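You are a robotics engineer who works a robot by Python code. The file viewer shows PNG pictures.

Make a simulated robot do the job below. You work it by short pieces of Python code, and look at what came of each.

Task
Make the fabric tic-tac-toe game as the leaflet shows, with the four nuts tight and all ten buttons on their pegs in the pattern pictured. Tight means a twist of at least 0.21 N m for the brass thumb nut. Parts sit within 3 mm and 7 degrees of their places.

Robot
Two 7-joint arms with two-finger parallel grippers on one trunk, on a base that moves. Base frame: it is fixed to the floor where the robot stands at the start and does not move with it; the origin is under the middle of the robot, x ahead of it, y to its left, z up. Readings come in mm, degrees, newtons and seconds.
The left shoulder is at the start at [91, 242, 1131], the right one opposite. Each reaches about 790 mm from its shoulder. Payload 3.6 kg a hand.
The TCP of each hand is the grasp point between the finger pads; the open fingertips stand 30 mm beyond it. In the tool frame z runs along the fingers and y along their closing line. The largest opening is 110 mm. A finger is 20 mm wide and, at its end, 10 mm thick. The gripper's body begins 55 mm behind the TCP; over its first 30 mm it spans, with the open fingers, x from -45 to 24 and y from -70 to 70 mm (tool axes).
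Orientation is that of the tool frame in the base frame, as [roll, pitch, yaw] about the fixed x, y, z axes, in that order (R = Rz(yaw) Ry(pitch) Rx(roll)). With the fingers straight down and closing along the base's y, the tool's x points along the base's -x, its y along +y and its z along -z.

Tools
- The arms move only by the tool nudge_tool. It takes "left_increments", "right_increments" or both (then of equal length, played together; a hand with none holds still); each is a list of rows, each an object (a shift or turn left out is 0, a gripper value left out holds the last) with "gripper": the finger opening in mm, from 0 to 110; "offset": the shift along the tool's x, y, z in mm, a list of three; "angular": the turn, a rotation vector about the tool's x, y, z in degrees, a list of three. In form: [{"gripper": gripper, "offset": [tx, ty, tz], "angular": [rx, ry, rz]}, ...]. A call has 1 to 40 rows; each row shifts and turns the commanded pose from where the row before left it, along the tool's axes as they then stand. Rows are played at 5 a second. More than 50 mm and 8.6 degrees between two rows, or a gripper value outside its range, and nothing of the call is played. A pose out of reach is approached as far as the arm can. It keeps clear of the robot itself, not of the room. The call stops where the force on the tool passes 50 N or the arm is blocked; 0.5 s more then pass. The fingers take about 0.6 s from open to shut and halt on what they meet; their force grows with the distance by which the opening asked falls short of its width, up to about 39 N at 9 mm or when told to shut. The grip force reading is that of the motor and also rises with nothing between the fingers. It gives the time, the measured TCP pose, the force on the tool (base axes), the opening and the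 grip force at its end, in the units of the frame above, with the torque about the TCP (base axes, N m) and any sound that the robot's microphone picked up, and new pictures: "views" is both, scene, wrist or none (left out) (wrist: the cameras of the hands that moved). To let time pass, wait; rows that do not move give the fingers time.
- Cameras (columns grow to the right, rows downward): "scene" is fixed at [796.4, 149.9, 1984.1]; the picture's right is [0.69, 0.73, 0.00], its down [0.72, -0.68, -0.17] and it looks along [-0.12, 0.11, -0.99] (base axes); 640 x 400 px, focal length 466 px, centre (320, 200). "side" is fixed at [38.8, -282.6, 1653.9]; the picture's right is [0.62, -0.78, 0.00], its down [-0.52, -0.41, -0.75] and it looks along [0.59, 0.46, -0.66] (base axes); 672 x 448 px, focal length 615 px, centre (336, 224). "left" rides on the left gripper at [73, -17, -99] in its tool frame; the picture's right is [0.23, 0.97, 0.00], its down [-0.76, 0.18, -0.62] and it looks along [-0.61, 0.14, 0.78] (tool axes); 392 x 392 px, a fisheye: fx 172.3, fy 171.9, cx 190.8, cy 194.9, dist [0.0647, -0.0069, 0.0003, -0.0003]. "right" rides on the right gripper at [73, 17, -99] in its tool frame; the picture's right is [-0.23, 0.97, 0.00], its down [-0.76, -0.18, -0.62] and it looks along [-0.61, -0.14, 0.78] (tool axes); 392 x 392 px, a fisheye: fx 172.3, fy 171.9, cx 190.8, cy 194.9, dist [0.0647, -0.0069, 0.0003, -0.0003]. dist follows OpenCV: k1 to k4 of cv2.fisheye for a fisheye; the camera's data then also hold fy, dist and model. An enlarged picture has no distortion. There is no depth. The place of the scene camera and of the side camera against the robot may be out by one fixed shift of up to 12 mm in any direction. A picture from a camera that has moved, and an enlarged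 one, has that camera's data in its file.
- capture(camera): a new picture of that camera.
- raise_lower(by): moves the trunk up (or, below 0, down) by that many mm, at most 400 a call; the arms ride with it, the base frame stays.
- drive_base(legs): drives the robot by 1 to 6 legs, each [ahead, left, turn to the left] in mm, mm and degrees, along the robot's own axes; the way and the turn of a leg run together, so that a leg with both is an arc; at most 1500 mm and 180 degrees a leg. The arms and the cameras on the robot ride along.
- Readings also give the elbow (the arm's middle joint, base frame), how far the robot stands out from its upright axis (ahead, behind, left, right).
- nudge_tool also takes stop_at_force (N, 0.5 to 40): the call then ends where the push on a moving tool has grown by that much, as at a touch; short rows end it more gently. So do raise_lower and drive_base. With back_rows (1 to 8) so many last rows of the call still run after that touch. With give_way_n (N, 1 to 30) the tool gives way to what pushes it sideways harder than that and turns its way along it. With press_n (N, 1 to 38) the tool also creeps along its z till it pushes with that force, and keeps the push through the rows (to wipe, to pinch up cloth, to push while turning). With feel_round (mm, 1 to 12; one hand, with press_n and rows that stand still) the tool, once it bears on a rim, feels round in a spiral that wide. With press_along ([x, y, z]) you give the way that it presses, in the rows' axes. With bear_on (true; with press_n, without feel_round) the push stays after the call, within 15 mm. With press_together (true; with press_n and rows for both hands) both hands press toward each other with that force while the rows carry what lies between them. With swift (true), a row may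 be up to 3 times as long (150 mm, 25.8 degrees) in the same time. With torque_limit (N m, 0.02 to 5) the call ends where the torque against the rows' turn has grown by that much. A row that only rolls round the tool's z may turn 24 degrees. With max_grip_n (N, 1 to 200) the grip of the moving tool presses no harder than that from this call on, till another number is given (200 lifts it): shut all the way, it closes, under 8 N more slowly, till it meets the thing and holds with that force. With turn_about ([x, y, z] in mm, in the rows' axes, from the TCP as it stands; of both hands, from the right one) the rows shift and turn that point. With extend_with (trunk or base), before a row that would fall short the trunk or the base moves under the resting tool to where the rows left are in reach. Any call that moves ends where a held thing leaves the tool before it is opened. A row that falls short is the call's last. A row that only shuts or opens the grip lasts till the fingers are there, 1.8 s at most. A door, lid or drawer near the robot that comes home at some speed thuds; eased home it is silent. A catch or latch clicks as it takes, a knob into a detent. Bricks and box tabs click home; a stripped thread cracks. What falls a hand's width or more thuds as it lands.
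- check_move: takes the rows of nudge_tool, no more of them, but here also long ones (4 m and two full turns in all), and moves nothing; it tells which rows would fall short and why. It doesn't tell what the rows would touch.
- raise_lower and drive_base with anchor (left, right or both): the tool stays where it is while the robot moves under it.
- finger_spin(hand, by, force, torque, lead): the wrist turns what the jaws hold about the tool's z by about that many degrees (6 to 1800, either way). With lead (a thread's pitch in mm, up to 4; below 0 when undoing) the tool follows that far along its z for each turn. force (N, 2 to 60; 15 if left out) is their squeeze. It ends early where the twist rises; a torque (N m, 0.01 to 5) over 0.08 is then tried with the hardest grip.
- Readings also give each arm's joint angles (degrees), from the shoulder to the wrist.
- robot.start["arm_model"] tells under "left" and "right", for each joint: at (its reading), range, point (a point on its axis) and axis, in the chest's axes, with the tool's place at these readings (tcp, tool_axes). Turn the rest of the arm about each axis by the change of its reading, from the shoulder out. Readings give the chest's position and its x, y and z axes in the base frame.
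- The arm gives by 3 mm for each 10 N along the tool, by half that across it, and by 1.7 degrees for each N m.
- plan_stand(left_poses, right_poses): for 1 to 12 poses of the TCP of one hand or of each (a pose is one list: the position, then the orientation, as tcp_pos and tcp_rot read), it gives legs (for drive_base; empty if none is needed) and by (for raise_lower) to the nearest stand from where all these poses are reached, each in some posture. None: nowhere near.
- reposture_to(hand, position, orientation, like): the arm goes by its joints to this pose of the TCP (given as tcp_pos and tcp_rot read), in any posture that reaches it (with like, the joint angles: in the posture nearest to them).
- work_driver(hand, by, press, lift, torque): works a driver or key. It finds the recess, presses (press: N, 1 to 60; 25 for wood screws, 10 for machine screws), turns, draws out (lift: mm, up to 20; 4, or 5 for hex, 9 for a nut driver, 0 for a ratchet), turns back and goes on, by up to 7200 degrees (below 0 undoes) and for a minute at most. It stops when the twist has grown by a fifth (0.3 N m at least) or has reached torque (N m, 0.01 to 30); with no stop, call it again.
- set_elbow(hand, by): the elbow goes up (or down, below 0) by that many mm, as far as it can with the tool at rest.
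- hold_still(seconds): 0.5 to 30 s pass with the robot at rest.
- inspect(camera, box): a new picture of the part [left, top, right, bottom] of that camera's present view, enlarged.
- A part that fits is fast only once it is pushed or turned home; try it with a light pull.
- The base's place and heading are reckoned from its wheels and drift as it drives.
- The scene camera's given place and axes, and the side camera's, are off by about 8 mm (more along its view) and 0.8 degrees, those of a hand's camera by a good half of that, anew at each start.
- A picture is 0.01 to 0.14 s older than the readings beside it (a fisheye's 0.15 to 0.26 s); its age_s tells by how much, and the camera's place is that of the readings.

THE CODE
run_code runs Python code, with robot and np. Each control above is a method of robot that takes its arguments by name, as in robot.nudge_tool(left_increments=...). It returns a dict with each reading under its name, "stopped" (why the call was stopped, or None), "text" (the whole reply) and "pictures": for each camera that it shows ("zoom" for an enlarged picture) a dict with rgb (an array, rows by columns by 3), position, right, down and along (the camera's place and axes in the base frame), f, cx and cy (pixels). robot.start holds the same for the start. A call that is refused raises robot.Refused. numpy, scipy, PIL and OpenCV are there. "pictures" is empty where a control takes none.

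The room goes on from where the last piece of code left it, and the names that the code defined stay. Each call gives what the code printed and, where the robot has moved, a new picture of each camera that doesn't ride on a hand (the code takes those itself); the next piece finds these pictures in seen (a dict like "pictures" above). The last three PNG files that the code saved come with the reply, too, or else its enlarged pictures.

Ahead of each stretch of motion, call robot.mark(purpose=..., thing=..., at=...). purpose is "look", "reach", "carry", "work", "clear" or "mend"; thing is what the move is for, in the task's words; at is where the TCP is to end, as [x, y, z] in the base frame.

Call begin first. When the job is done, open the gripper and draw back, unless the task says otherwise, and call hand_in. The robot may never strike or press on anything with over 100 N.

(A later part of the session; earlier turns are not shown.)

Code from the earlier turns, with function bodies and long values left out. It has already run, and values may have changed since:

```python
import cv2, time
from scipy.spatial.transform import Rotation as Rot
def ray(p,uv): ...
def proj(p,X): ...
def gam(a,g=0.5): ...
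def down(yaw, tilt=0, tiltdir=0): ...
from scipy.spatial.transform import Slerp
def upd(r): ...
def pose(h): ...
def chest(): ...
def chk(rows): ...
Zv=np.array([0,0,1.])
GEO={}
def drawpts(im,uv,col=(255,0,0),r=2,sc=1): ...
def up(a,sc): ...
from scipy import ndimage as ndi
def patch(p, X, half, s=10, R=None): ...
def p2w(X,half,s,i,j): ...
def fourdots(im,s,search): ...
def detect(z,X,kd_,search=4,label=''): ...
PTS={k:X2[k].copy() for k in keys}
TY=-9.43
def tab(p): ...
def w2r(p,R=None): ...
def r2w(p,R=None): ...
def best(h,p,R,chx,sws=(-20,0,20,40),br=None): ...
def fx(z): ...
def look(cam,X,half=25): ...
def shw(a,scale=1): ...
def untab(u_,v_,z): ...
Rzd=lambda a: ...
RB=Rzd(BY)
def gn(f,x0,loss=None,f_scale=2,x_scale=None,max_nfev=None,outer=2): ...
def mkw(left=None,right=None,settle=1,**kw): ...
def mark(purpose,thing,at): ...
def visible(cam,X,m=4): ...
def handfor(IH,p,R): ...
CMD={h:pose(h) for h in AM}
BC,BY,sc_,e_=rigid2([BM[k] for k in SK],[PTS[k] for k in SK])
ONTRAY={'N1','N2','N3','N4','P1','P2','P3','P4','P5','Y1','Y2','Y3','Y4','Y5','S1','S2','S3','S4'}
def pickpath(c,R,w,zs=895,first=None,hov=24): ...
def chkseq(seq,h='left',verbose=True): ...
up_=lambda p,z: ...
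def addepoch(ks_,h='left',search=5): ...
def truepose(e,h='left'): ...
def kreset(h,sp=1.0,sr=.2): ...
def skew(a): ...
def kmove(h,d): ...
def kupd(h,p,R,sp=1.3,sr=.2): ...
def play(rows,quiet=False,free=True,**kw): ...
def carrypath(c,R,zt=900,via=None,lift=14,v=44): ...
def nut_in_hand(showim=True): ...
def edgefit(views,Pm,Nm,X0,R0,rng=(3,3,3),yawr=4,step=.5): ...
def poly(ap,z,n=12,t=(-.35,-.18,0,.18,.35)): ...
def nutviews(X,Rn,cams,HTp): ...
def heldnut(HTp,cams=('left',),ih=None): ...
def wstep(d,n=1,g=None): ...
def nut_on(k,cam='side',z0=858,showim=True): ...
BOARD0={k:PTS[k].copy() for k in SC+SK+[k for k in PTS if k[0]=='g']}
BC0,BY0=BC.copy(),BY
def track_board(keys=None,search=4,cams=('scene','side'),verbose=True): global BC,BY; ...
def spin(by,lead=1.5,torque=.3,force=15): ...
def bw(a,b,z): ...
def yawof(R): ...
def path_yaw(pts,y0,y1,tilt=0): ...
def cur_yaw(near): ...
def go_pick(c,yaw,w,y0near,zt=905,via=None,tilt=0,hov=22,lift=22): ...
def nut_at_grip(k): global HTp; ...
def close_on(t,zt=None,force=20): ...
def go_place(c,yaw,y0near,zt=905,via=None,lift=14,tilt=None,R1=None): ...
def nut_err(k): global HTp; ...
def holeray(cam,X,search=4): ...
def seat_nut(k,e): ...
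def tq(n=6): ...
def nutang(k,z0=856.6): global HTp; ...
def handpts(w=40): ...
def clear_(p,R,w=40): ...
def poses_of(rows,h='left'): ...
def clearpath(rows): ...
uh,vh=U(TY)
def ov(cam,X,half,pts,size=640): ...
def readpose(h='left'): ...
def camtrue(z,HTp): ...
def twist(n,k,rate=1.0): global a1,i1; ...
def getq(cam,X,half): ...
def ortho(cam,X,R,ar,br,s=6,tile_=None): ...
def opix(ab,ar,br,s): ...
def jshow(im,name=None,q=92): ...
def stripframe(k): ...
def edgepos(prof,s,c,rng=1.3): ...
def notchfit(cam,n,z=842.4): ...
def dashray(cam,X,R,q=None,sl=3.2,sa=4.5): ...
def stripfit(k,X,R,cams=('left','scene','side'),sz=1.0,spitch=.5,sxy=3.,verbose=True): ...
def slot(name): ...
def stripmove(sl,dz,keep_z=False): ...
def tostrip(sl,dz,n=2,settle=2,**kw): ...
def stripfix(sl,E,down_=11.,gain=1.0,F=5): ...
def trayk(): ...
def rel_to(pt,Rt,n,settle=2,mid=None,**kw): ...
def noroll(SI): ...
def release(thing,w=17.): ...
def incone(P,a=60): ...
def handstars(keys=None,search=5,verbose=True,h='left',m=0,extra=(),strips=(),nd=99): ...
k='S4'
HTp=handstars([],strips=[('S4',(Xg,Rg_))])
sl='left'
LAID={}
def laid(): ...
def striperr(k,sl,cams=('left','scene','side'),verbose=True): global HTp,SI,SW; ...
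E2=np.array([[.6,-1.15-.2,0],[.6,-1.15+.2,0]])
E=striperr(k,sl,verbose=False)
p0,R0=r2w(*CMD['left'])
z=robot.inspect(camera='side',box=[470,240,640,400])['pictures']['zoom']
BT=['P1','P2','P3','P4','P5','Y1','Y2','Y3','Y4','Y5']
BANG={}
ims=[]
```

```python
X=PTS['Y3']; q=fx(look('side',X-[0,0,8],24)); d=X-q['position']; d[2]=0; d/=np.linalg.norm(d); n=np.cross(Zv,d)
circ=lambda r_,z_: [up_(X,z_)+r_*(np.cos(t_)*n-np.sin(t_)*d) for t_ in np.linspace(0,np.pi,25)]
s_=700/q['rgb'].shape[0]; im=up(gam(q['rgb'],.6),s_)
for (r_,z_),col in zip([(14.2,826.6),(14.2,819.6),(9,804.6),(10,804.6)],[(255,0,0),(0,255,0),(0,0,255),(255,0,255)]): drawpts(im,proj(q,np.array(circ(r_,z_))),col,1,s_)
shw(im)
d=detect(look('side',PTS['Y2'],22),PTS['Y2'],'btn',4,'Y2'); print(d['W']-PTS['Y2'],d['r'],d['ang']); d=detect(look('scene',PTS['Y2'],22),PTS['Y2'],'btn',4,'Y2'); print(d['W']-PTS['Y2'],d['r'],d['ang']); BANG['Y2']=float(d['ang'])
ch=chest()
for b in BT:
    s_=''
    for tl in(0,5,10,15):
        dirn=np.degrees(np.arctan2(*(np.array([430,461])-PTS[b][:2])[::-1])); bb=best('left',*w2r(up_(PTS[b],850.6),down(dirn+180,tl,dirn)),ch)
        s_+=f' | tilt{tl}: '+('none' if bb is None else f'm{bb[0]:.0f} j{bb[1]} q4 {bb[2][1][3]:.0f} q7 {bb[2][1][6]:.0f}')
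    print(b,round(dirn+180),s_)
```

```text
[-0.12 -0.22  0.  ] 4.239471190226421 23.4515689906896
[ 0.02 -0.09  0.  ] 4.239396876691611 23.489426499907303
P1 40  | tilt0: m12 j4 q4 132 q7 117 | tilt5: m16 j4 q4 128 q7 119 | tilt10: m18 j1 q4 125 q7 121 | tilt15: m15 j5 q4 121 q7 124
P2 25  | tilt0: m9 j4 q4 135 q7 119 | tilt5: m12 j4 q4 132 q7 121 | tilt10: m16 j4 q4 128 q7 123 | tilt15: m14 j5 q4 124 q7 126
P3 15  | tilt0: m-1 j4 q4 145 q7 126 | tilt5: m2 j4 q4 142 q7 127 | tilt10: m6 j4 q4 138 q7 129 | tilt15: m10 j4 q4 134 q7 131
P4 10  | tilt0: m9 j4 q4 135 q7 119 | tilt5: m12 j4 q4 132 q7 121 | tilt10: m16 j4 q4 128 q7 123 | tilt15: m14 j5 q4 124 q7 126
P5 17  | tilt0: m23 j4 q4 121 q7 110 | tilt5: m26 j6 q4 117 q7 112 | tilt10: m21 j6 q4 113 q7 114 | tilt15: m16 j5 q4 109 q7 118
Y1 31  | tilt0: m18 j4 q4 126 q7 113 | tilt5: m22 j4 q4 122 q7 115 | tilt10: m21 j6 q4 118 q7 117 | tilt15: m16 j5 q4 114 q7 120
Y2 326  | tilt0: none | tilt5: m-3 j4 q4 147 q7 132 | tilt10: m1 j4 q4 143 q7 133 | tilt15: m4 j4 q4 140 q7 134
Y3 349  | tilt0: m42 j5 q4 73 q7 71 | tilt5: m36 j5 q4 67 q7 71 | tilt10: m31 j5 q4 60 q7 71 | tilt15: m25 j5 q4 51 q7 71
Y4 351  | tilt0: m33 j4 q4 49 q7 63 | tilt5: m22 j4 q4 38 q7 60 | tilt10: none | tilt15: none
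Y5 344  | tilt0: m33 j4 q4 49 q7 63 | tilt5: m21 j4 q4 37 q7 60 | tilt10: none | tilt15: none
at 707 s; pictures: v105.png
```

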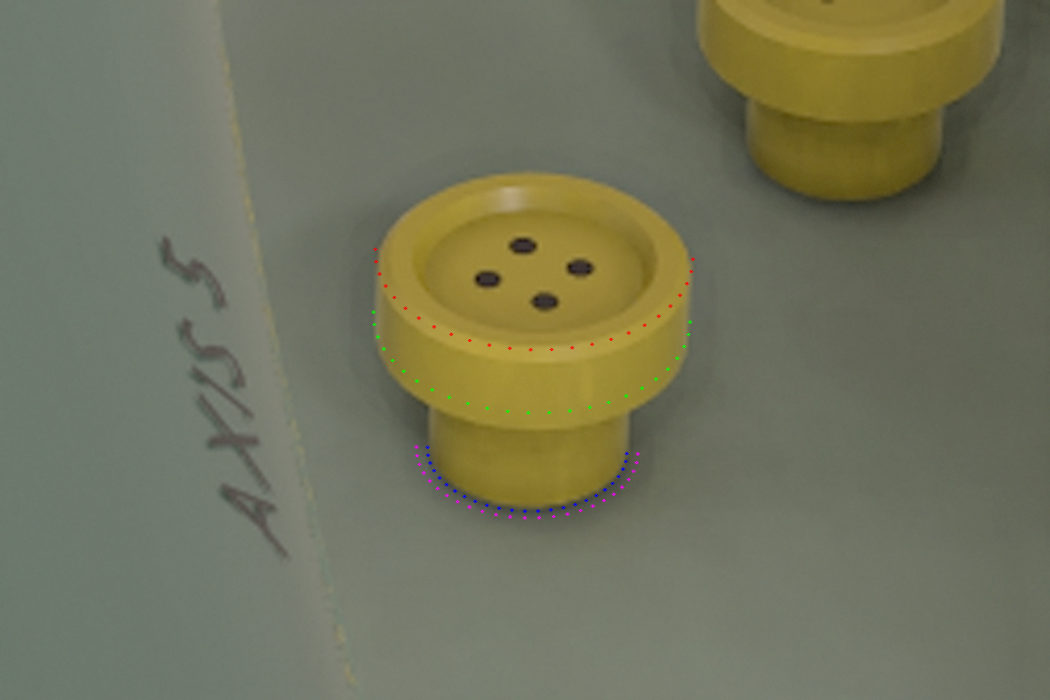

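```python
BH=19.9; RD=4.243; YC=-.9
def dotrays(cam,X,q,search=5):
    s=14; half=9+search; im=patch(q,X,half,s); sc_,ci,cj,r_,ang=fourdots(cv2.resize(im,None,fx=.5,fy=.5,interpolation=cv2.INTER_AREA),s/2,search); ci=ci*2+.5; cj=cj*2+.5
    if not 3.9<r_<4.6: return None,im
    g=ndi.gaussian_filter(im.astype(float).max(2),1.); I,J=np.indices(g.shape); out=[]; v=gam(im,.6).copy()
    for n in range(4):
        a=np.radians(ang+90*n); pi,pj=ci-r_*s*np.cos(a),cj-r_*s*np.sin(a)
        for _ in range(3):
            rr=np.hypot(I-pi,J-pj); lo=np.median(g[rr<.5*s]); ring=g[(rr>1.6*s)&(rr<2.1*s)]; hi=np.median(ring)
            w=np.clip((lo+.7*(hi-lo)-g)/(.4*(hi-lo)+1e-6),0,1)*(rr<1.7*s)+1e-9*(rr<s); pi,pj=(w*I).sum()/w.sum(),(w*J).sum()/w.sum()
        if hi<1.25*lo or not .7<np.sqrt(w.sum()/np.pi)/s<1.5 or np.percentile(ring,8)<lo+.5*(hi-lo): continue
        cv2.circle(v,(int(pj*16),int(pi*16)),int(1.1*s*16),(255,0,0),1,cv2.LINE_AA,4)
        W=p2w(X,half,s,pi,pj); out.append((ang+90*n,ray(q,proj(q,W)[0])))
    return (out if len(out)>=3 else None),v
def btnfit(X0,cams=('left',),sz=1.0,stilt=1.5,search=5,verbose=True):
    obs=[]; a0=None; ims=[]
    for cam in cams:
        if cam!='left' and not visible(cam,X0,-3): continue
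        o,v=dotrays(cam,X0,getq(cam,X0,18),search); ims.append(cv2.resize(v,(300,300)))
        if o is None: continue
        if a0 is None: a0=o[0][0]
        obs+=[(cam,90*round((a-a0)/90),rr) for a,rr in o]
    if not obs: print(' button not found'); shw(np.hstack(ims)); return None
    def P_(x): return X0+x[:3],Rot.from_rotvec(np.radians([x[4],x[5],0])).as_matrix()@Rzd(a0+x[3])
    def f(x):
        X,R=P_(x)
        e=[np.cross(X+R@Rzd(a)@[RD,0,0]-o,d) for cam,a,(o,d) in obs]; out=[]
        for cam in cams:
            m=[i for i,ob in enumerate(obs) if ob[0]==cam]
            if m: ee=np.array([e[i] for i in m]); out+=[(ee.mean(0)/.08),((ee-ee.mean(0))/(.012 if cam=='left' else .03)).ravel()]
        return np.r_[np.concatenate(out),x[2]/sz,x[4:]/stilt]
    s=gn(f,np.zeros(6)); X,R=P_(s.x)
    if verbose: print(' button',X.round(2),'moved',s.x[:3].round(2),'holes',round((a0+s.x[3])%90,1),'tilt',s.x[4:].round(1),'cams',sorted({o[0] for o in obs}),'rms',np.sqrt((s.fun**2).mean()).round(2))
    btnfit.ims=ims; return X,R
def yaw_of(R): return np.degrees(np.arctan2(R[1,0],R[0,0]))
def reach_btn(b,yaw,y0near,via,tilt=0,tdir=None,w=41,lift=18):
    global HTp,cB,RB
    RB=down(yaw,tilt,TY if tdir is None else tdir); cB=PTS[b]-RB@np.array([0,YC,25.5]); p0,R0=r2w(*CMD['left']); y0=cur_yaw(y0near)
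    Rm=Slerp([0,1],Rot.from_matrix([Rzd(yaw-y0)@R0,RB]))
    Rf=lambda f: Rzd((y0-yaw)*(1-f))@Rm([f]).as_matrix()[0]
    W=[dict(p=p0+[0,0,lift],R=Rf(0),v=14,r=0),dict(p=up_(p0,max(908,p0[2]+lift+14)),R=Rf(.05),r=22),dict(p=np.array(via,float),R=Rf(.55),g=w,r=140),dict(p=up_(cB,900)-(8*uh if tilt else 0),R=Rf(.98),r=28),dict(p=cB+[0,0,14],R=RB,v=20,r=0),dict(p=cB,v=8)]
    rows=mkw(left=W,settle=3,wmax=8.2); clearpath(rows); mark('reach',('pink' if b[0]=='P' else 'yellow')+' button',cB)
    if not chk(rows): return None
    r=play(rows); return see_btn(b)
def see_btn(b):
    global HTp
    HTp=handstars([a for a in BT if a in ONTRAY and a!=b],extra=[b],verbose=False) if len([a for a in BT if a in ONTRAY])>0 else readpose()
    X,R=btnfit(PTS[b],sz=3.); t=HTp[1].T@(X-HTp[0]); print(' button in tool',t.round(2)); return t
t=reach_btn('Y3',-75,-187,untab(300,560,912))
cc=robot.capture(camera='left')['pictures']['left']; shw(np.hstack([cv2.resize(gam(cc['rgb'],.6),(600,600)),cv2.resize(btnfit.ims[0],(600,600))]))
```

```text
clearance wall/leaflet/left wall [ 37.  59. 326.] at rows [20 11 18] of 24
24 rows: every row is in reach
t 711.7 left at [943.95 364.14 848.3 ] [-179.8, -0.1, 106.1] err [-1.31  1.   -1.65] F [0.16, -0.05, -0.22] T [0.0, -0.01, -0.01] w 40.3 g 0.0 q [ 108.   62. -100.   73.  124. -100.    4.]
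 hand true-read [ 1.02  1.5  -0.53] rot [ 0. -0.  0.] n 1 res med/max (np.float64(0.01), np.float64(0.01), 'Y3')
 button [944.3  362.88 824.58] moved [-0.08 -0.01  0.13] holes 49.9 tilt [-0.1 -0. ] cams ['left'] rms 0.08
 button in tool [-2.53 -1.29 23.2 ]
at 712 s; pictures: scene, side, v106.png
```

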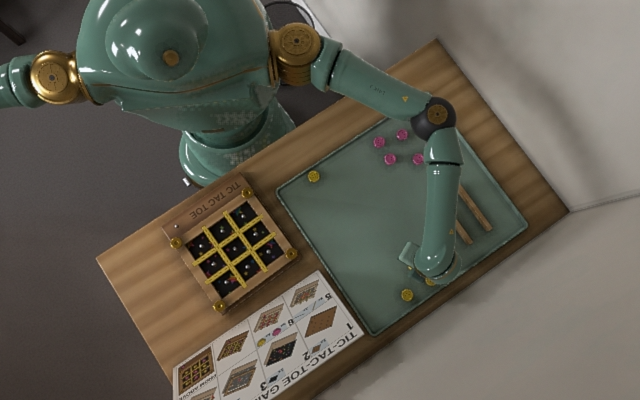

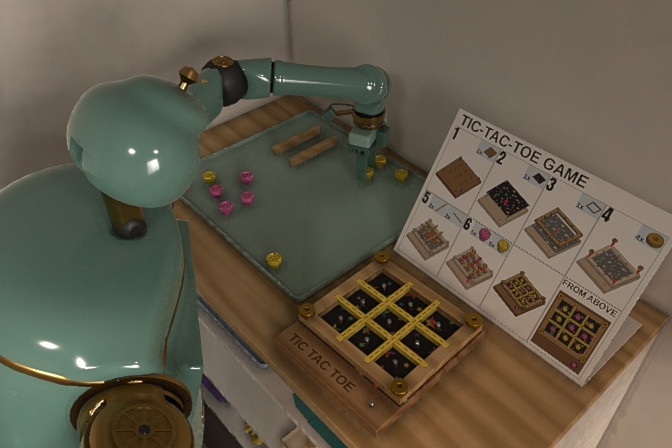

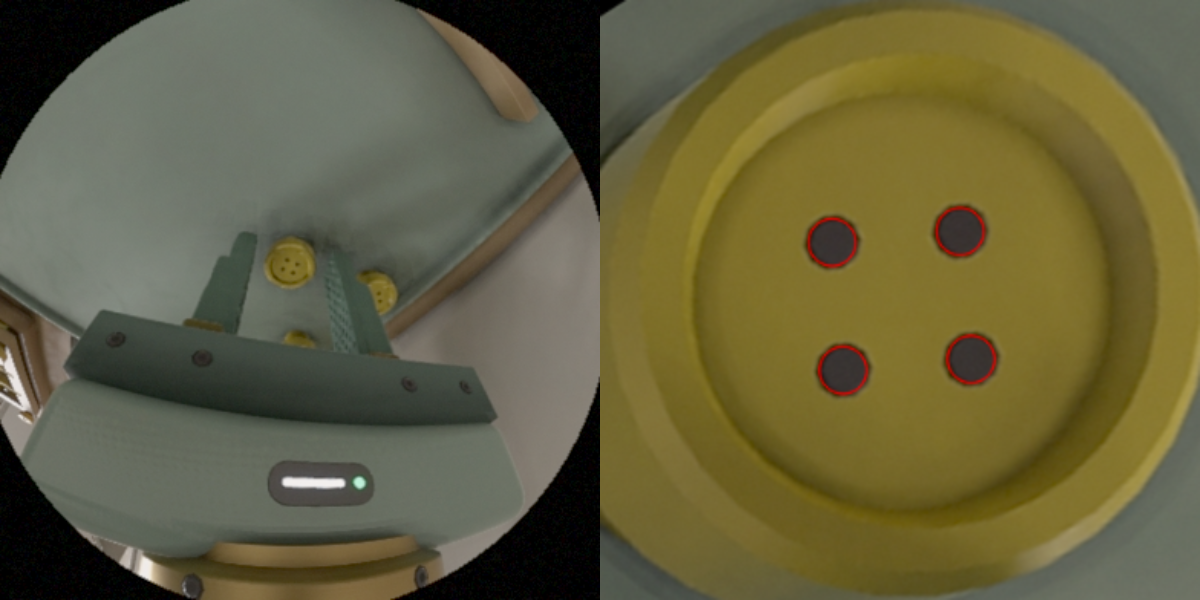

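```python
def colour(b): return ('pink' if b[0]=='P' else 'yellow')+' button'
def take_btn(b,t,force=25):
    global HTp,BI
    d=t-np.array([0,YC,25.5]); d=np.sign(d)*np.maximum(np.abs(d)-[.7,.4,.4],0); d[0]*=abs(t[0])>1.5
    rows=([{'offset':[float(x) for x in d]}] if np.linalg.norm(d)>.5 else [])+[{'gripper':0.},{},{}]
    r=play({'left':rows},free=False,max_grip_n=force); ONTRAY.discard(b)
    HTp=readpose(); X,R=btnfit(PTS[b],sz=3.); BI=(HTp[1].T@(X-HTp[0]),HTp[1].T@R); print(' in hand',BI[0].round(2),'w',r['left_gripper_width'])
    kupd('left',*pose('left')); return r['left_gripper_width']
def shoulder():
    c_,Rc=chest(); return r2w(c_+Rc@GEO['left']['S'])
def carry_btn(b,g,y0near,pref,short=3.5,hov=3.5,mid=None):
    """to above peg g, turned by the multiple of 90 that brings the hand's yaw nearest to pref"""
    global pg
    pg=g; p0,R0=r2w(*CMD['left']); y0=cur_yaw(y0near); a=yaw_of(R0@BI[1]); dy=(BY+45-a)%90; dy+=90*round((pref-y0-dy)/90)
    Rb=Rzd(a+dy); rad=PTS[g]-shoulder(); rad[2]=0; rad/=np.linalg.norm(rad); dr=rad+np.cross(rad,Zv); dr/=np.linalg.norm(dr)
    pt,Rt=handfor(BI,PTS[g]+[0,0,BH+hov]-short*dr,Rb); print(' yaw',round(y0),'->',round(y0+dy))
    lvl=Slerp([0,1],Rot.from_matrix([Rzd(dy)@R0,Rt])); Rf=lambda f: Rzd(-dy*(1-f))@lvl([f]).as_matrix()[0]; via=up_(pt-130*dr,916)
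    W=[dict(p=p0+[0,0,16],v=12,r=0),dict(p=up_(p0,908)-(10*uh if tab(p0)[0]>490 else 0),R=Rf(.04),v=30,r=28)]
    if mid is not None: W.append(dict(p=np.array(mid,float),R=Rf(.4),r=110))
    W+=[dict(p=via,R=Rf(.8),r=110),dict(p=up_(pt,916),R=Rt,r=14),dict(p=pt,v=8)]
    rows=mkw(left=W,settle=3,wmax=8.2); clearpath(rows); mark('carry',colour(b),pt+short*dr-[0,0,hov+11.5])
    if not chk(rows): return None
    r=play(rows); return btnerr(g)
def btnerr(g,verbose=True):
    global HTp,BI,BW
    HTp=handstars([],strips=laid(),verbose=False); X0=HTp[0]+HTp[1]@BI[0]
    X,R=btnfit(X0,cams=('left','side','scene'),sz=1.,verbose=verbose); BW=(X,R); nb=(HTp[1].T@(X-HTp[0]),HTp[1].T@R); print(' slid in hand',(nb[0]-BI[0]).round(2),end=''); BI=nb
    e=X-BH*R[:,2]-PTS[g]; print('  hub bottom - peg tip',e.round(2),' holes off',round((yaw_of(R)-BY)%90-45,1)); return e
LAID['S4']=(Rzd(BY).T@(SW[0]-bw(0,0,0)),Rzd(BY).T@SW[1])
Xs_,Rs_=slot('left'); X_,R_=stripfit('S4',Xs_+[0,0,.1],Rs_,cams=('scene','side'),sz=.4,spitch=.1,sxy=1.); LAID['S4']=(Rzd(BY).T@(X_-bw(0,0,0)),Rzd(BY).T@R_)
track_board()
for k_,sl_ in(('S1','far'),('S2','near'),('S3','right'),('S4','left')):
    Xs_,Rs_=slot(sl_); X_,R_=stripfit(k_,Xs_+[0,0,.1],Rs_,cams=('scene','side'),sz=.4,spitch=.1,sxy=1.,verbose=False)
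    print(k_,'vs slot',(Rs_.T@(X_-Xs_)).round(2),np.degrees(np.arctan2((Rs_.T@R_)[1,0],1)).round(2),np.degrees(R_[2,0]).round(2)); LAID[k_]=(Rzd(BY).T@(X_-bw(0,0,0)),Rzd(BY).T@R_)
for g in ['g00','g10','g20','g01','g11','g21','g02','g12','g22','gx']:
    o=[(cam,(detect(look(cam,PTS[g],20),PTS[g],'peg',2.5,g)['W']-PTS[g])[:2].round(2).tolist()) for cam in('scene','side') if visible(cam,PTS[g])]; print(g,PTS[g].round(2),o)
```

```text
scene [(-78, 0.02), (-65, 0.03), (-52, 0.01), (-39, 0.02), (-26, 0.02), (-13, 0.01), (0, 0.02), (13, 0.02), (26, 0.01), (39, 0.02), (52, 0.01), (65, 0.02), (78, 0.01)]
   side [(-78, 0.01), (-65, 0.01), (-52, 0.01), (-39, 0.02), (-26, 0.01), (-13, 0.01), (0, 0.01), (13, 0.03), (26, 0.02), (39, 0.01), (52, 0.01), (65, 0.02), (78, 0.01)]
  S4 moved [-0.1   0.17  0.04 -0.21  0.01] -> [616.57 100.72 842.54] yaw -7.55 pitch -0.01
 board [612.21  70.56] -7.35 moved [4.5  7.38] -1.17 n 19 res 0.08
S1 vs slot [-0.01 -0.03  0.12] 0.01 0.01
S2 vs slot [ 0.08 -0.19  0.14] -0.15 0.01
S3 vs slot [0.36 0.37 0.14] -0.02 -0.01
S4 vs slot [-0.14  0.17  0.14] -0.2 -0.01
g00 [566.29 138.77 839.86] [('scene', [0.16, -0.31]), ('side', [0.72, 0.47])]
g10 [619.74 131.81 839.83] [('scene', [0.25, -0.31]), ('side', [0.88, 0.47])]
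g20 [673.8  125.13 840.  ] [('scene', [-0.34, -0.53]), ('side', [0.28, 0.06])]
g01 [558.58  77.16 839.79] [('scene', [-0.19, -0.19]), ('side', [0.47, 0.59])]
g11 [611.7   70.47 839.83] [('scene', [0.34, -0.47]), ('side', [0.97, 0.25])]
g21 [665.45  63.17 839.81] [('scene', [0.16, -0.12]), ('side', [0.81, 0.56])]
g02 [550.59  15.68 839.8 ] [('scene', [-0.22, -0.19]), ('side', [0.5, 0.5])]
g12 [604.08   8.76 839.84] [('scene', [-0.12, -0.19]), ('side', [0.59, 0.34])]
g22 [657.5    1.78 839.84] [('scene', [0.06, -0.16]), ('side', [0.78, 0.22])]
gx [470.23   3.12 835.04] [('scene', [0.0, -0.34]), ('side', [-0.97, -0.94])]
at 712 s; pictures: 3567_zoom.png, 3568_zoom.png, 3569_zoom.png
```

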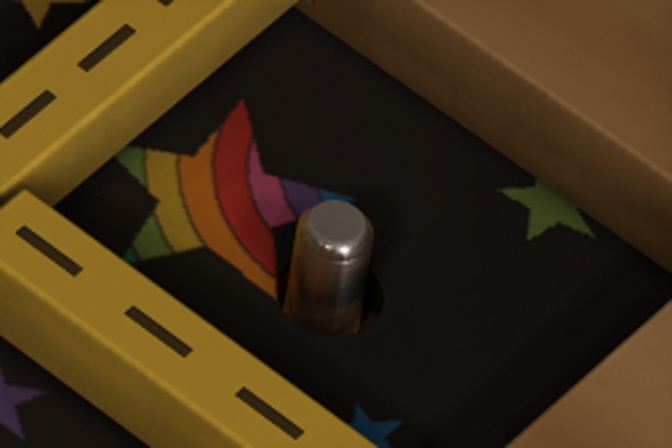

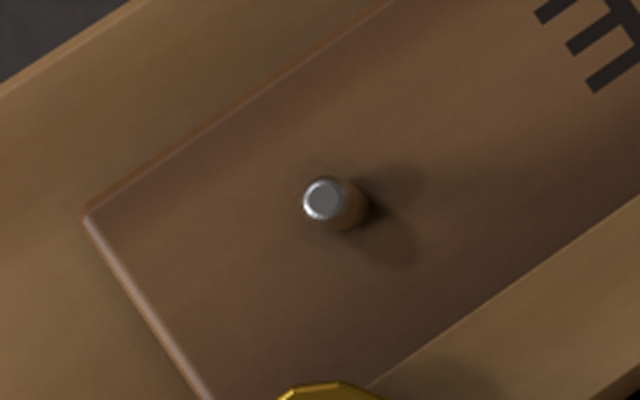

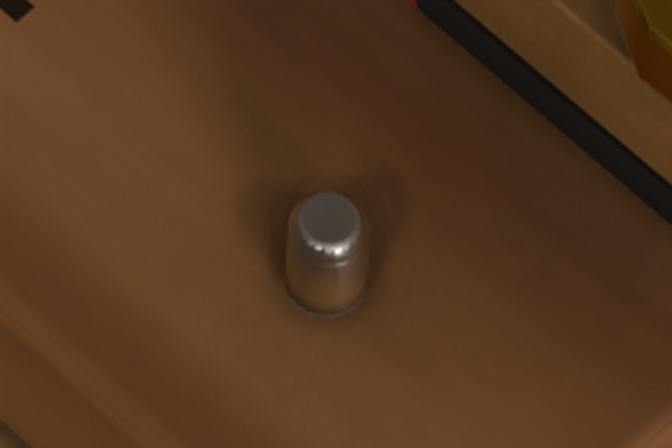

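```python
def pegtop(cam,X):
    s=24; half=6; q=getq(cam,X,12); im=patch(q,X,half,s); g=ndi.gaussian_filter(im.astype(float),(1.5,1.5,0)); c0=half*s; I,J=np.indices(g.shape[:2])
    ref=np.median(g[np.hypot(I-c0,J-c0)<1.0*s],axis=0); dv=np.linalg.norm(g-ref,axis=2)/np.linalg.norm(ref)
    m=ndi.binary_opening(dv<.09,iterations=8); lab,n=ndi.label(m); m=lab==lab[c0,c0]
    cn=cv2.findContours(m.astype(np.uint8),cv2.RETR_EXTERNAL,cv2.CHAIN_APPROX_NONE)[0][0][:,0].astype(float)
    sol=gn(lambda x:(np.hypot(cn[:,0]-x[0],cn[:,1]-x[1])-x[2])/2,np.array([c0,c0,2.5*s]),loss='soft_l1'); j,i,r_=sol.x
    v=gam(im,.6).copy(); cv2.circle(v,(int(j*16),int(i*16)),int(r_*16),(255,0,0),1,cv2.LINE_AA,4); W=p2w(X,half,s,i,j)
    return W,r_/s,ray(q,proj(q,W)[0]),cv2.resize(v,(180,180))
GS=['g00','g10','g20','g01','g11','g21','g02','g12','g22','gx']; rows_=[[],[]]; TP={}
for g in GS:
    A=[pegtop(cam,PTS[g]) for cam in('scene','side')]; rows_[0].append(A[0][3]); rows_[1].append(A[1][3])
    M=sum(np.eye(3)-np.outer(a[2][1],a[2][1]) for a in A); b_=sum((np.eye(3)-np.outer(a[2][1],a[2][1]))@a[2][0] for a in A); TP[g]=np.linalg.solve(M,b_)
    print(g,[( (a[0]-PTS[g])[:2].round(2).tolist(),round(a[1],2)) for a in A],'board',(Rzd(BY).T@(TP[g]-bw(0,0,0))).round(2))
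shw(np.vstack([np.hstack(r_) for r_ in rows_]))
```

```text
g00 [([0.6, 0.44], np.float64(2.31)), ([0.46, 0.27], np.float64(2.63))] board [-53.74  62.26 839.65]
g10 [([0.78, 0.52], np.float64(2.41)), ([0.58, 0.34], np.float64(2.62))] board [  0.32  62.29 839.58]
g20 [([0.27, 0.14], np.float64(2.39)), ([-0.07, 0.03], np.float64(2.62))] board [ 54.3   62.19 839.66]
g01 [([0.29, 0.47], np.float64(2.24)), ([0.2, 0.45], np.float64(2.62))] board [-53.83   0.19 839.71]
g11 [([0.77, 0.21], np.float64(2.28)), ([0.56, 0.24], np.float64(2.65))] board [  0.18   0.19 839.66]
g21 [([0.57, 0.54], np.float64(2.31)), ([0.38, 0.56], np.float64(2.67))] board [ 54.2    0.12 839.65]
g02 [([0.25, 0.37], np.float64(2.21)), ([0.17, 0.45], np.float64(2.64))] board [-53.93 -61.87 839.77]
g12 [([0.36, 0.35], np.float64(2.23)), ([0.24, 0.38], np.float64(2.67))] board [  0.11 -61.92 839.75]
g22 [([0.51, 0.38], np.float64(2.23)), ([0.37, 0.43], np.float64(2.7))] board [ 54.13 -61.96 839.74]
gx [([0.33, 0.17], np.float64(2.14)), ([0.06, 0.1], np.float64(2.66))] board [-131.98  -84.85  834.76]
at 712 s; pictures: v107.png
```

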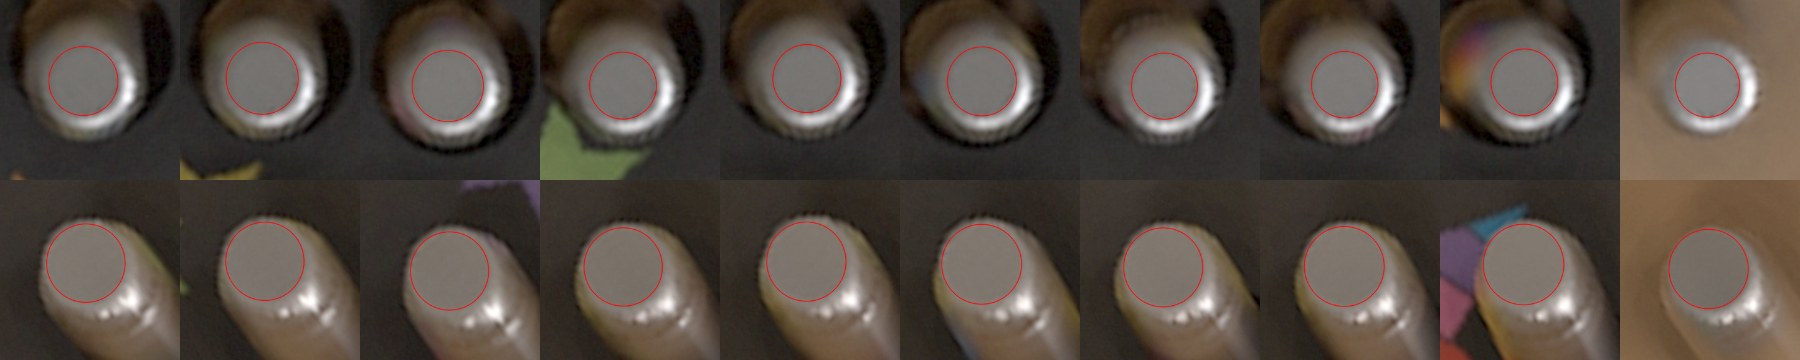

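```python
for g in GS:
    ab=np.array([-131.95,-84.9,834.9]) if g=='gx' else np.array([54*(int(g[1])-1)+.1,62*(1-int(g[2]))+.08,839.8])
    BOARD0[g]=np.r_[BC0,0]+Rzd(BY0)@ab; PTS[g]=bw(*ab)
b='Y3'; w=take_btn(b,t)
if w>24:
    e=carry_btn(b,'g22',-75,-75)
    X=BW[0]; shw(np.hstack([cv2.resize(gam(look('left',X-[0,0,12],32)['rgb'],.6),(500,500)),cv2.resize(gam(look('side',X-[0,0,14],32)['rgb'],.6),(750,500))]))
```

```text
t 713.2 left at [945.35 364.12 850.1 ] [-179.7, -0.2, 106.1] err [ 0.25  2.15 -0.68] F [0.02, 0.38, 0.04] T [0.03, 0.0, 0.0] w 26.3 g 22.9 q [ 109.   61. -100.   73.  125. -101.    4.]
 button [943.51 364.16 823.36] moved [-0.87  1.27 -1.09] holes 49.7 tilt [ 0.1 -0.4] cams ['left'] rms 0.11
 in hand [-0.71 -0.81 25.1 ] w 26.3
 yaw -75 -> -87
 clearance wall/leaflet/left wall [ 36.  29. 328.] at rows [1 8 2] of 22
22 rows: every row is in reach
t 717.7 left at [658.38   5.97 887.5 ] [-179.4, -0.3, 94.0] err [-1.77 -0.28 -0.79] F [0.6, -0.18, -0.08] T [-0.04, 0.05, 0.03] w 26.3 g 22.9 q [ 115.   10. -102.   79.  132.  -98.   47.]
 button [657.49   5.77 862.86] moved [-0.05 -0.31  0.24] holes 37.5 tilt [ 0.1 -0. ] cams ['left'] rms 0.14
 slid in hand [-0.3  -0.07 -0.24]  hub bottom - peg tip [-0.45  3.57  3.16]  holes off -0.1
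at 718 s; pictures: scene, side, v108.png
```

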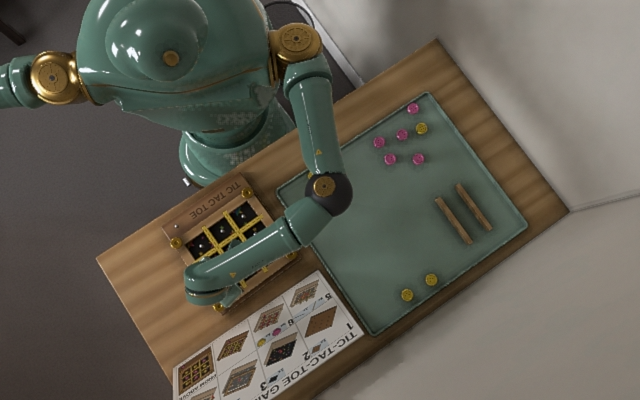

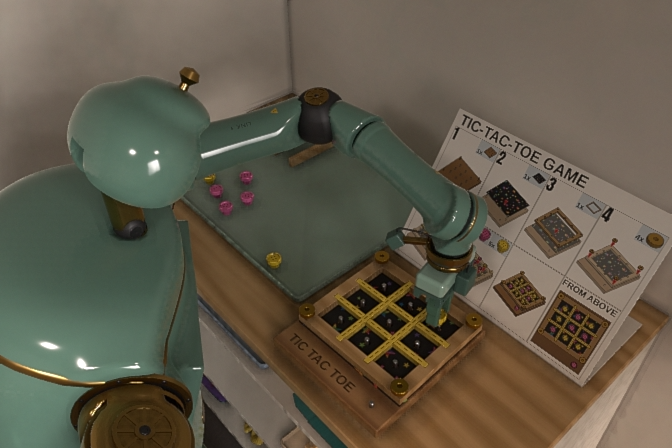

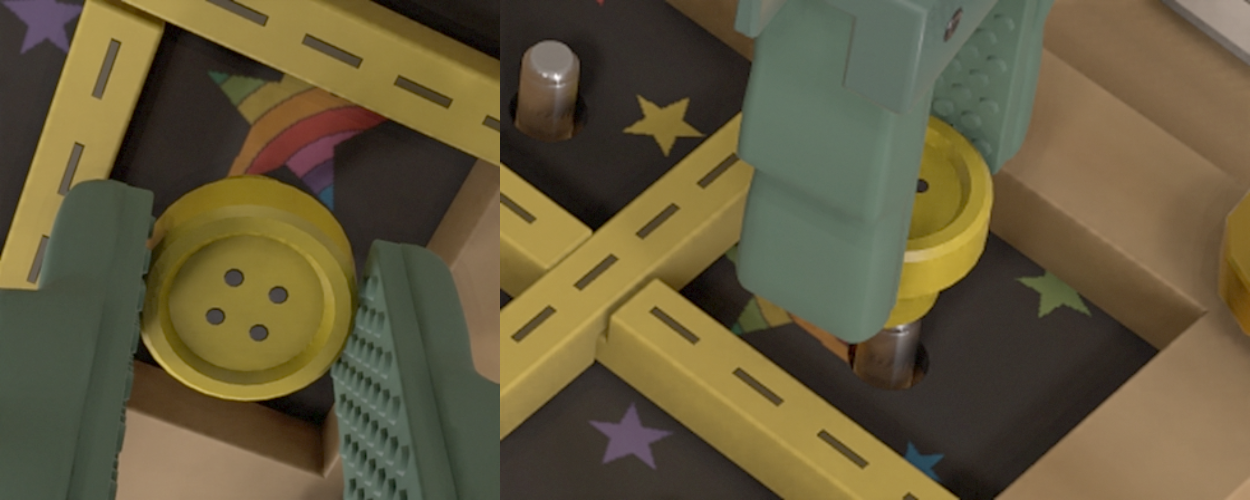

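```python
def seat_btn(g,e,F=4,extra=.8):
    dz=e[2]+(11.3 if g!='gx' else 10.9)+extra; d1=min(max(e[2]-1.5,0),1.2)
    n1=2 if np.linalg.norm(e[:2])>2.5 else 1
    rows=wstep([-e[0],-e[1],-d1],n1)+([{}] if e[2]<1.5 else [])+wstep([0,0,-(dz-d1)],max(1,int(np.ceil((dz-d1)/1.8))))+[{},{}]
    r=play({'left':rows},free=False,stop_at_force=F)
    if r['stopped']: r=upd(robot.hold_still(seconds=.5)); print(' F',r['left_mean force'])
    return btnerr(g)
e=seat_btn(pg,e)
X=BW[0]; shw(np.hstack([cv2.resize(gam(look('left',X-[0,0,8],32)['rgb'],.6),(500,500)),cv2.resize(gam(look('side',X-[0,0,10],32)['rgb'],.6),(750,500))]))
```

```text
t 720.4 left at [659.33   3.55 873.2 ] [-179.4, -0.3, 94.0] err None F [-2.0, 0.4, 2.0] T [-0.03, 0.09, 0.02] w 26.3 g 23.1 q [ 113.   10. -102.   78.  130.  -98.   46.]
  >> stopped in row 11 (left hand): the force on the tool changed by as much as was asked; the commanded pose now lies on the row's line, as far along as the tool got
 F [-1.34, 0.72, 1.6]
 button [658.4    2.27 848.51] moved [-0.1   0.19 -0.28] holes 37.5 tilt [0.1 0.1] cams ['left'] rms 0.15
 slid in hand [ 0.19 -0.09  0.28]  hub bottom - peg tip [  0.42   0.08 -11.19]  holes off -0.2
at 721 s; pictures: scene, side, v109.png
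```

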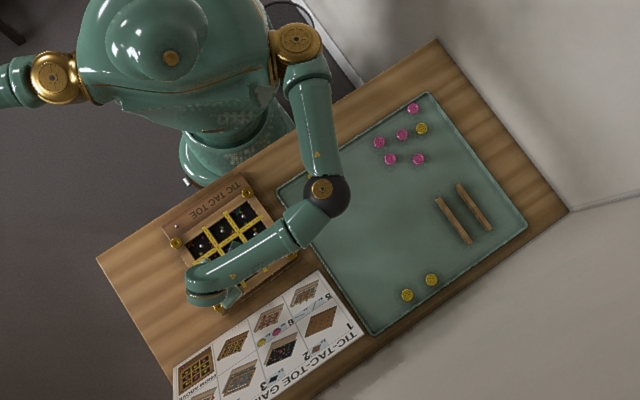

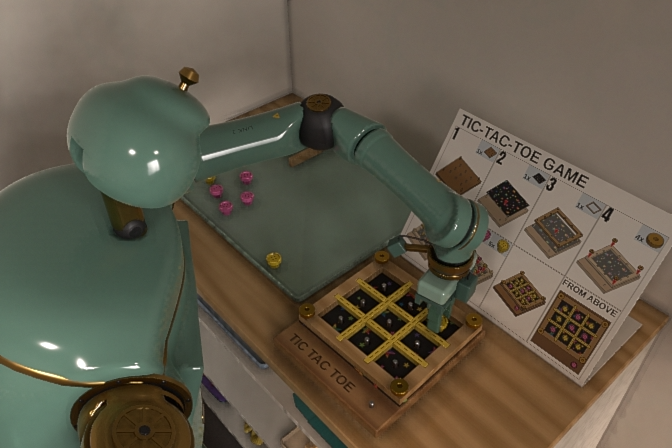

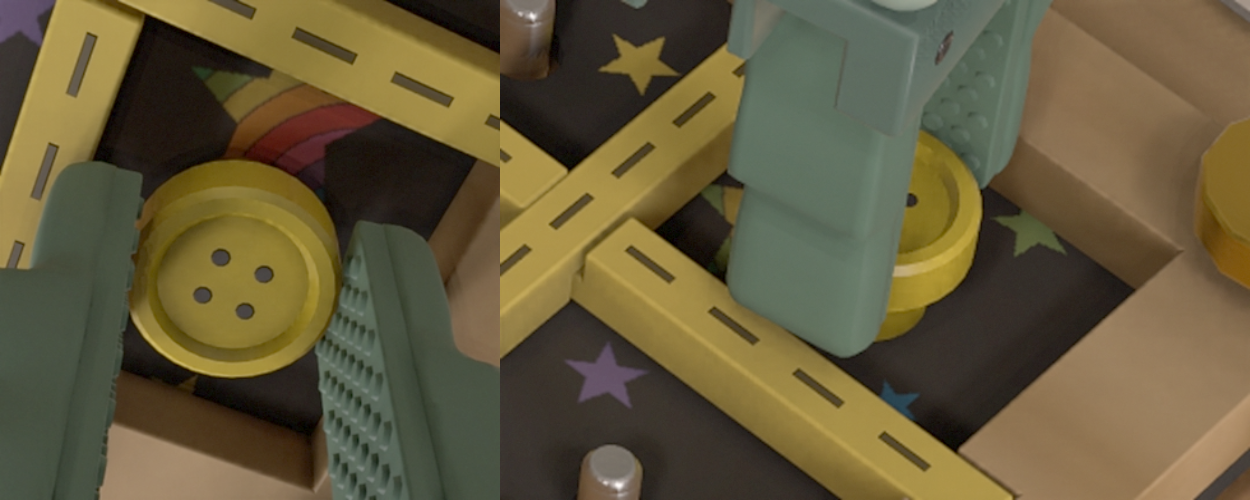

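```python
mark('work',colour(b),r2w(*CMD['left'])[0]-[0,0,2])
r=play({'left':wstep([-.4,0,-4.0],3)+[{},{},{}]},free=False); e=btnerr(pg,verbose=False)
r=play({'left':wstep([0,0,6.0],3)+[{},{},{}]},free=False); e=btnerr(pg,verbose=False)
```

```text
t 722.2 left at [659.13   3.45 873.2 ] [-179.6, -0.1, 94.0] err [ 0.2  -0.09  4.  ] F [0.37, -0.01, 8.3] T [0.02, -0.05, 0.01] w 26.3 g 22.7 q [ 113.   10. -102.   78.  130.  -97.   46.]
 slid in hand [-0.09  0.04 -0.15]  hub bottom - peg tip [  0.42   0.04 -11.08]  holes off -0.2
t 723.5 left at [659.71   2.44 876.1 ] [-179.3, 0.0, 94.0] err [ 0.8  -1.09  0.9 ] F [-0.58, -0.14, -0.2] T [-0.01, 0.01, 0.01] w 26.3 g 23.3 q [ 114.   10. -102.   78.  130.  -98.   46.]
 slid in hand [ 0.34 -0.03  0.09]  hub bottom - peg tip [ 0.42  0.1  -8.77]  holes off -0.1
at 724 s; pictures: scene, side, 3750_zoom.png, 3751_zoom.png, 3752_zoom.png
```

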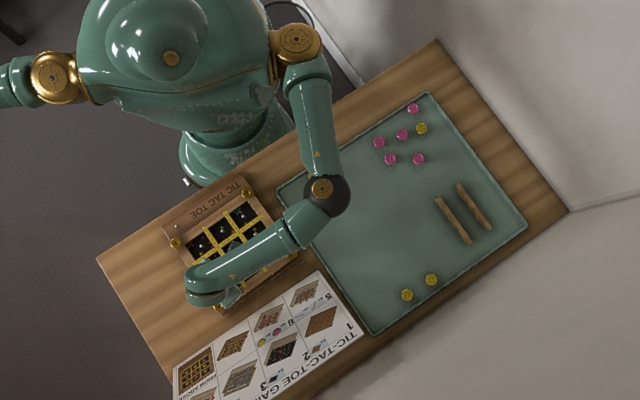

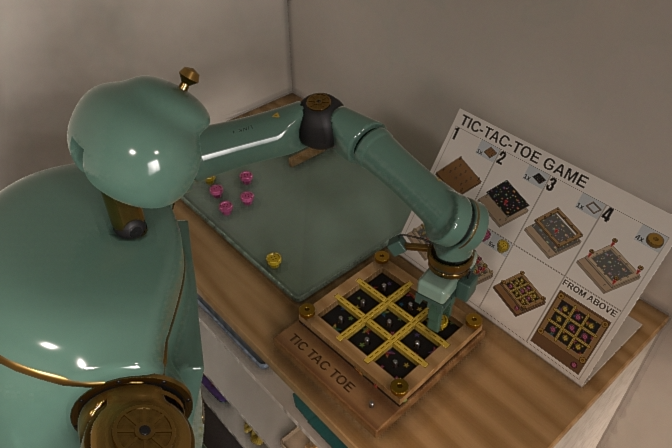

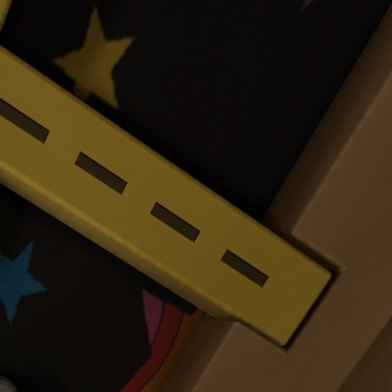

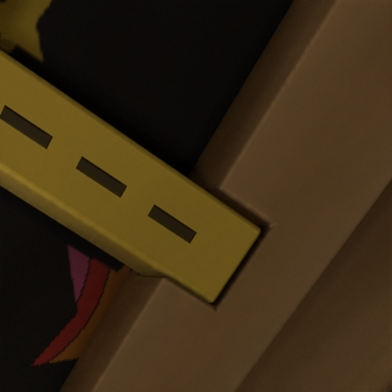

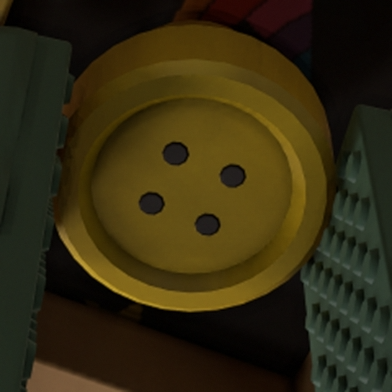

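```python
r=play({'left':[{'gripper':0.}]+wstep([-.3,0,-10.5],6)+[{},{},{}]},free=False,max_grip_n=200); e=btnerr(pg,verbose=False)
r=play({'left':wstep([0,0,9.6],4)+[{},{},{}]},free=False); e=btnerr(pg,verbose=False)
```

```text
t 725.6 left at [659.2    1.65 873.4 ] [-179.6, 0.1, 94.0] err [ 0.6  -1.89  8.7 ] F [0.45, -0.98, 19.15] T [0.03, -0.03, 0.02] w 26.3 g 38.2 q [ 113.   10. -102.   78.  130.  -97.   46.]
 slid in hand [-0.17 -0.12 -0.  ]  hub bottom - peg tip [  0.19  -0.12 -11.1 ]  holes off -0.1
t 727.1 left at [659.91   2.24 875.3 ] [-179.3, -0.3, 93.9] err [ 1.3  -1.29  1.  ] F [-1.32, 0.3, -0.41] T [0.06, 0.04, 0.03] w 26.3 g 38.3 q [ 114.   10. -102.   77.  131.  -98.   46.]
 slid in hand [-0.04  0.56 -0.1 ]  hub bottom - peg tip [ 0.42 -0.11 -9.33]  holes off -0.2
at 727 s; pictures: scene, side, 3825_zoom.png, 3826_zoom.png, 3827_zoom.png
```

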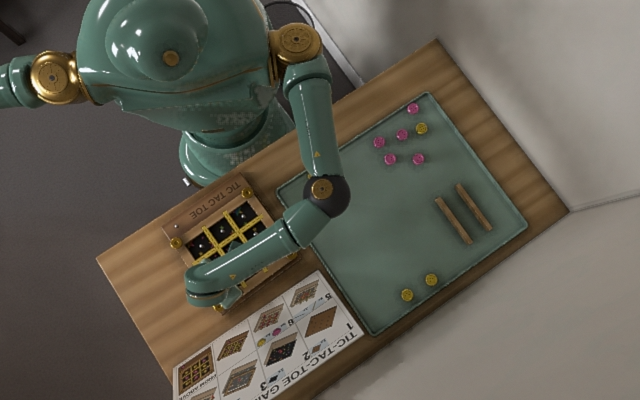

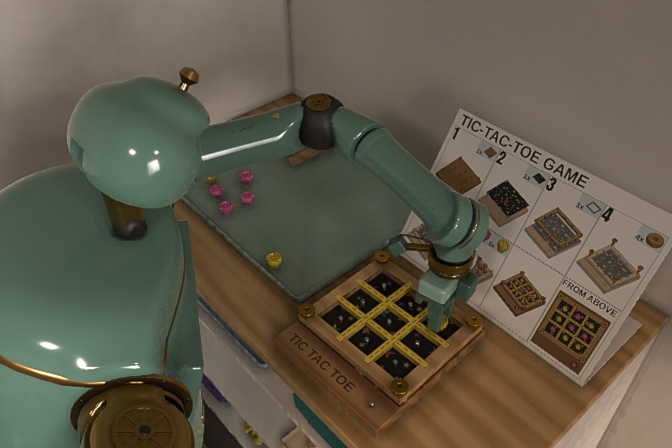

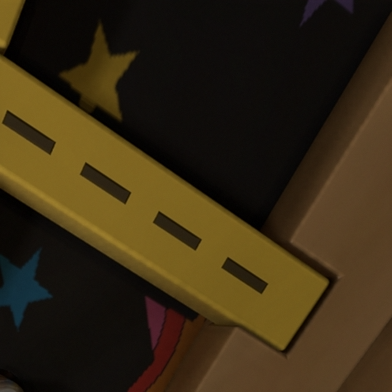

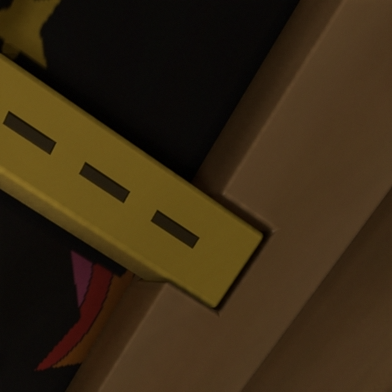

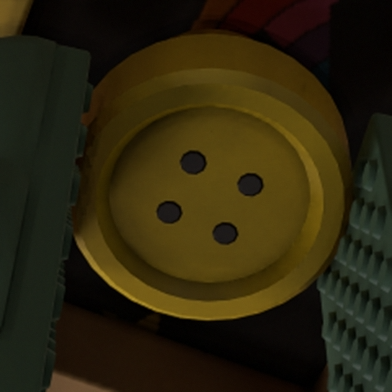

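```python
def let_go(b,dz=0.,w=37.):
    p0,R0=r2w(*CMD['left']); 
    if abs(dz)>.2: play({'left':wstep([0,0,dz],1)+[{}]},free=False,quiet=True)
    mark('clear',colour(b),p0+[0,0,20]); r=play({'left':[{'gripper':w}]},free=False); kupd('left',*pose('left')); return r
mark('carry',colour(b),r2w(*CMD['left'])[0]-[0,0,1.5])
let_go(b,-1.5)
b='Y4'; t=reach_btn(b,-12,-87,untab(285,545,912),tilt=4)
cc=robot.capture(camera='left')['pictures']['left']; shw(np.hstack([cv2.resize(gam(cc['rgb'],.6),(600,600)),cv2.resize(gam(look('side',PTS['g22']+[0,0,5],40)['rgb'],.6),(900,600))]))
```

```text
t 728.3 left at [659.62   2.74 872.9 ] [-179.4, -0.3, 93.9] err [ 1.   -0.79  0.1 ] F [0.08, 0.21, 0.61] T [0.01, -0.03, -0.01] w 37.3 g 0.4 q [ 113.   10. -102.   78.  130.  -98.   46.]
 clearance wall/leaflet/left wall [ 20.  63. 334.] at rows [19  9 17] of 23
23 rows: every row is in reach
t 733.0 left at [1000.12  367.2   848.4 ] [180.0, 3.8, 168.8] err [ 1.92 -1.55 -1.51] F [-0.04, 0.3, -0.29] T [0.0, -0.02, 0.02] w 40.5 g 0.0 q [ 114.   54. -111.   57.  128.  -92.   53.]
 hand true-read [-1.03  1.29  0.65] rot [ 0.02  0.   -0.04] n 2 res med/max (np.float64(0.02), np.float64(0.02), 'Y5')
 button [999.83 367.62 824.42] moved [ 0.04  0.01 -0.04] holes 2.5 tilt [0. 0.] cams ['left'] rms 0.06
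 button in tool [ 0.72 -0.7  24.63]
at 733 s; pictures: scene, side, v110.png
```

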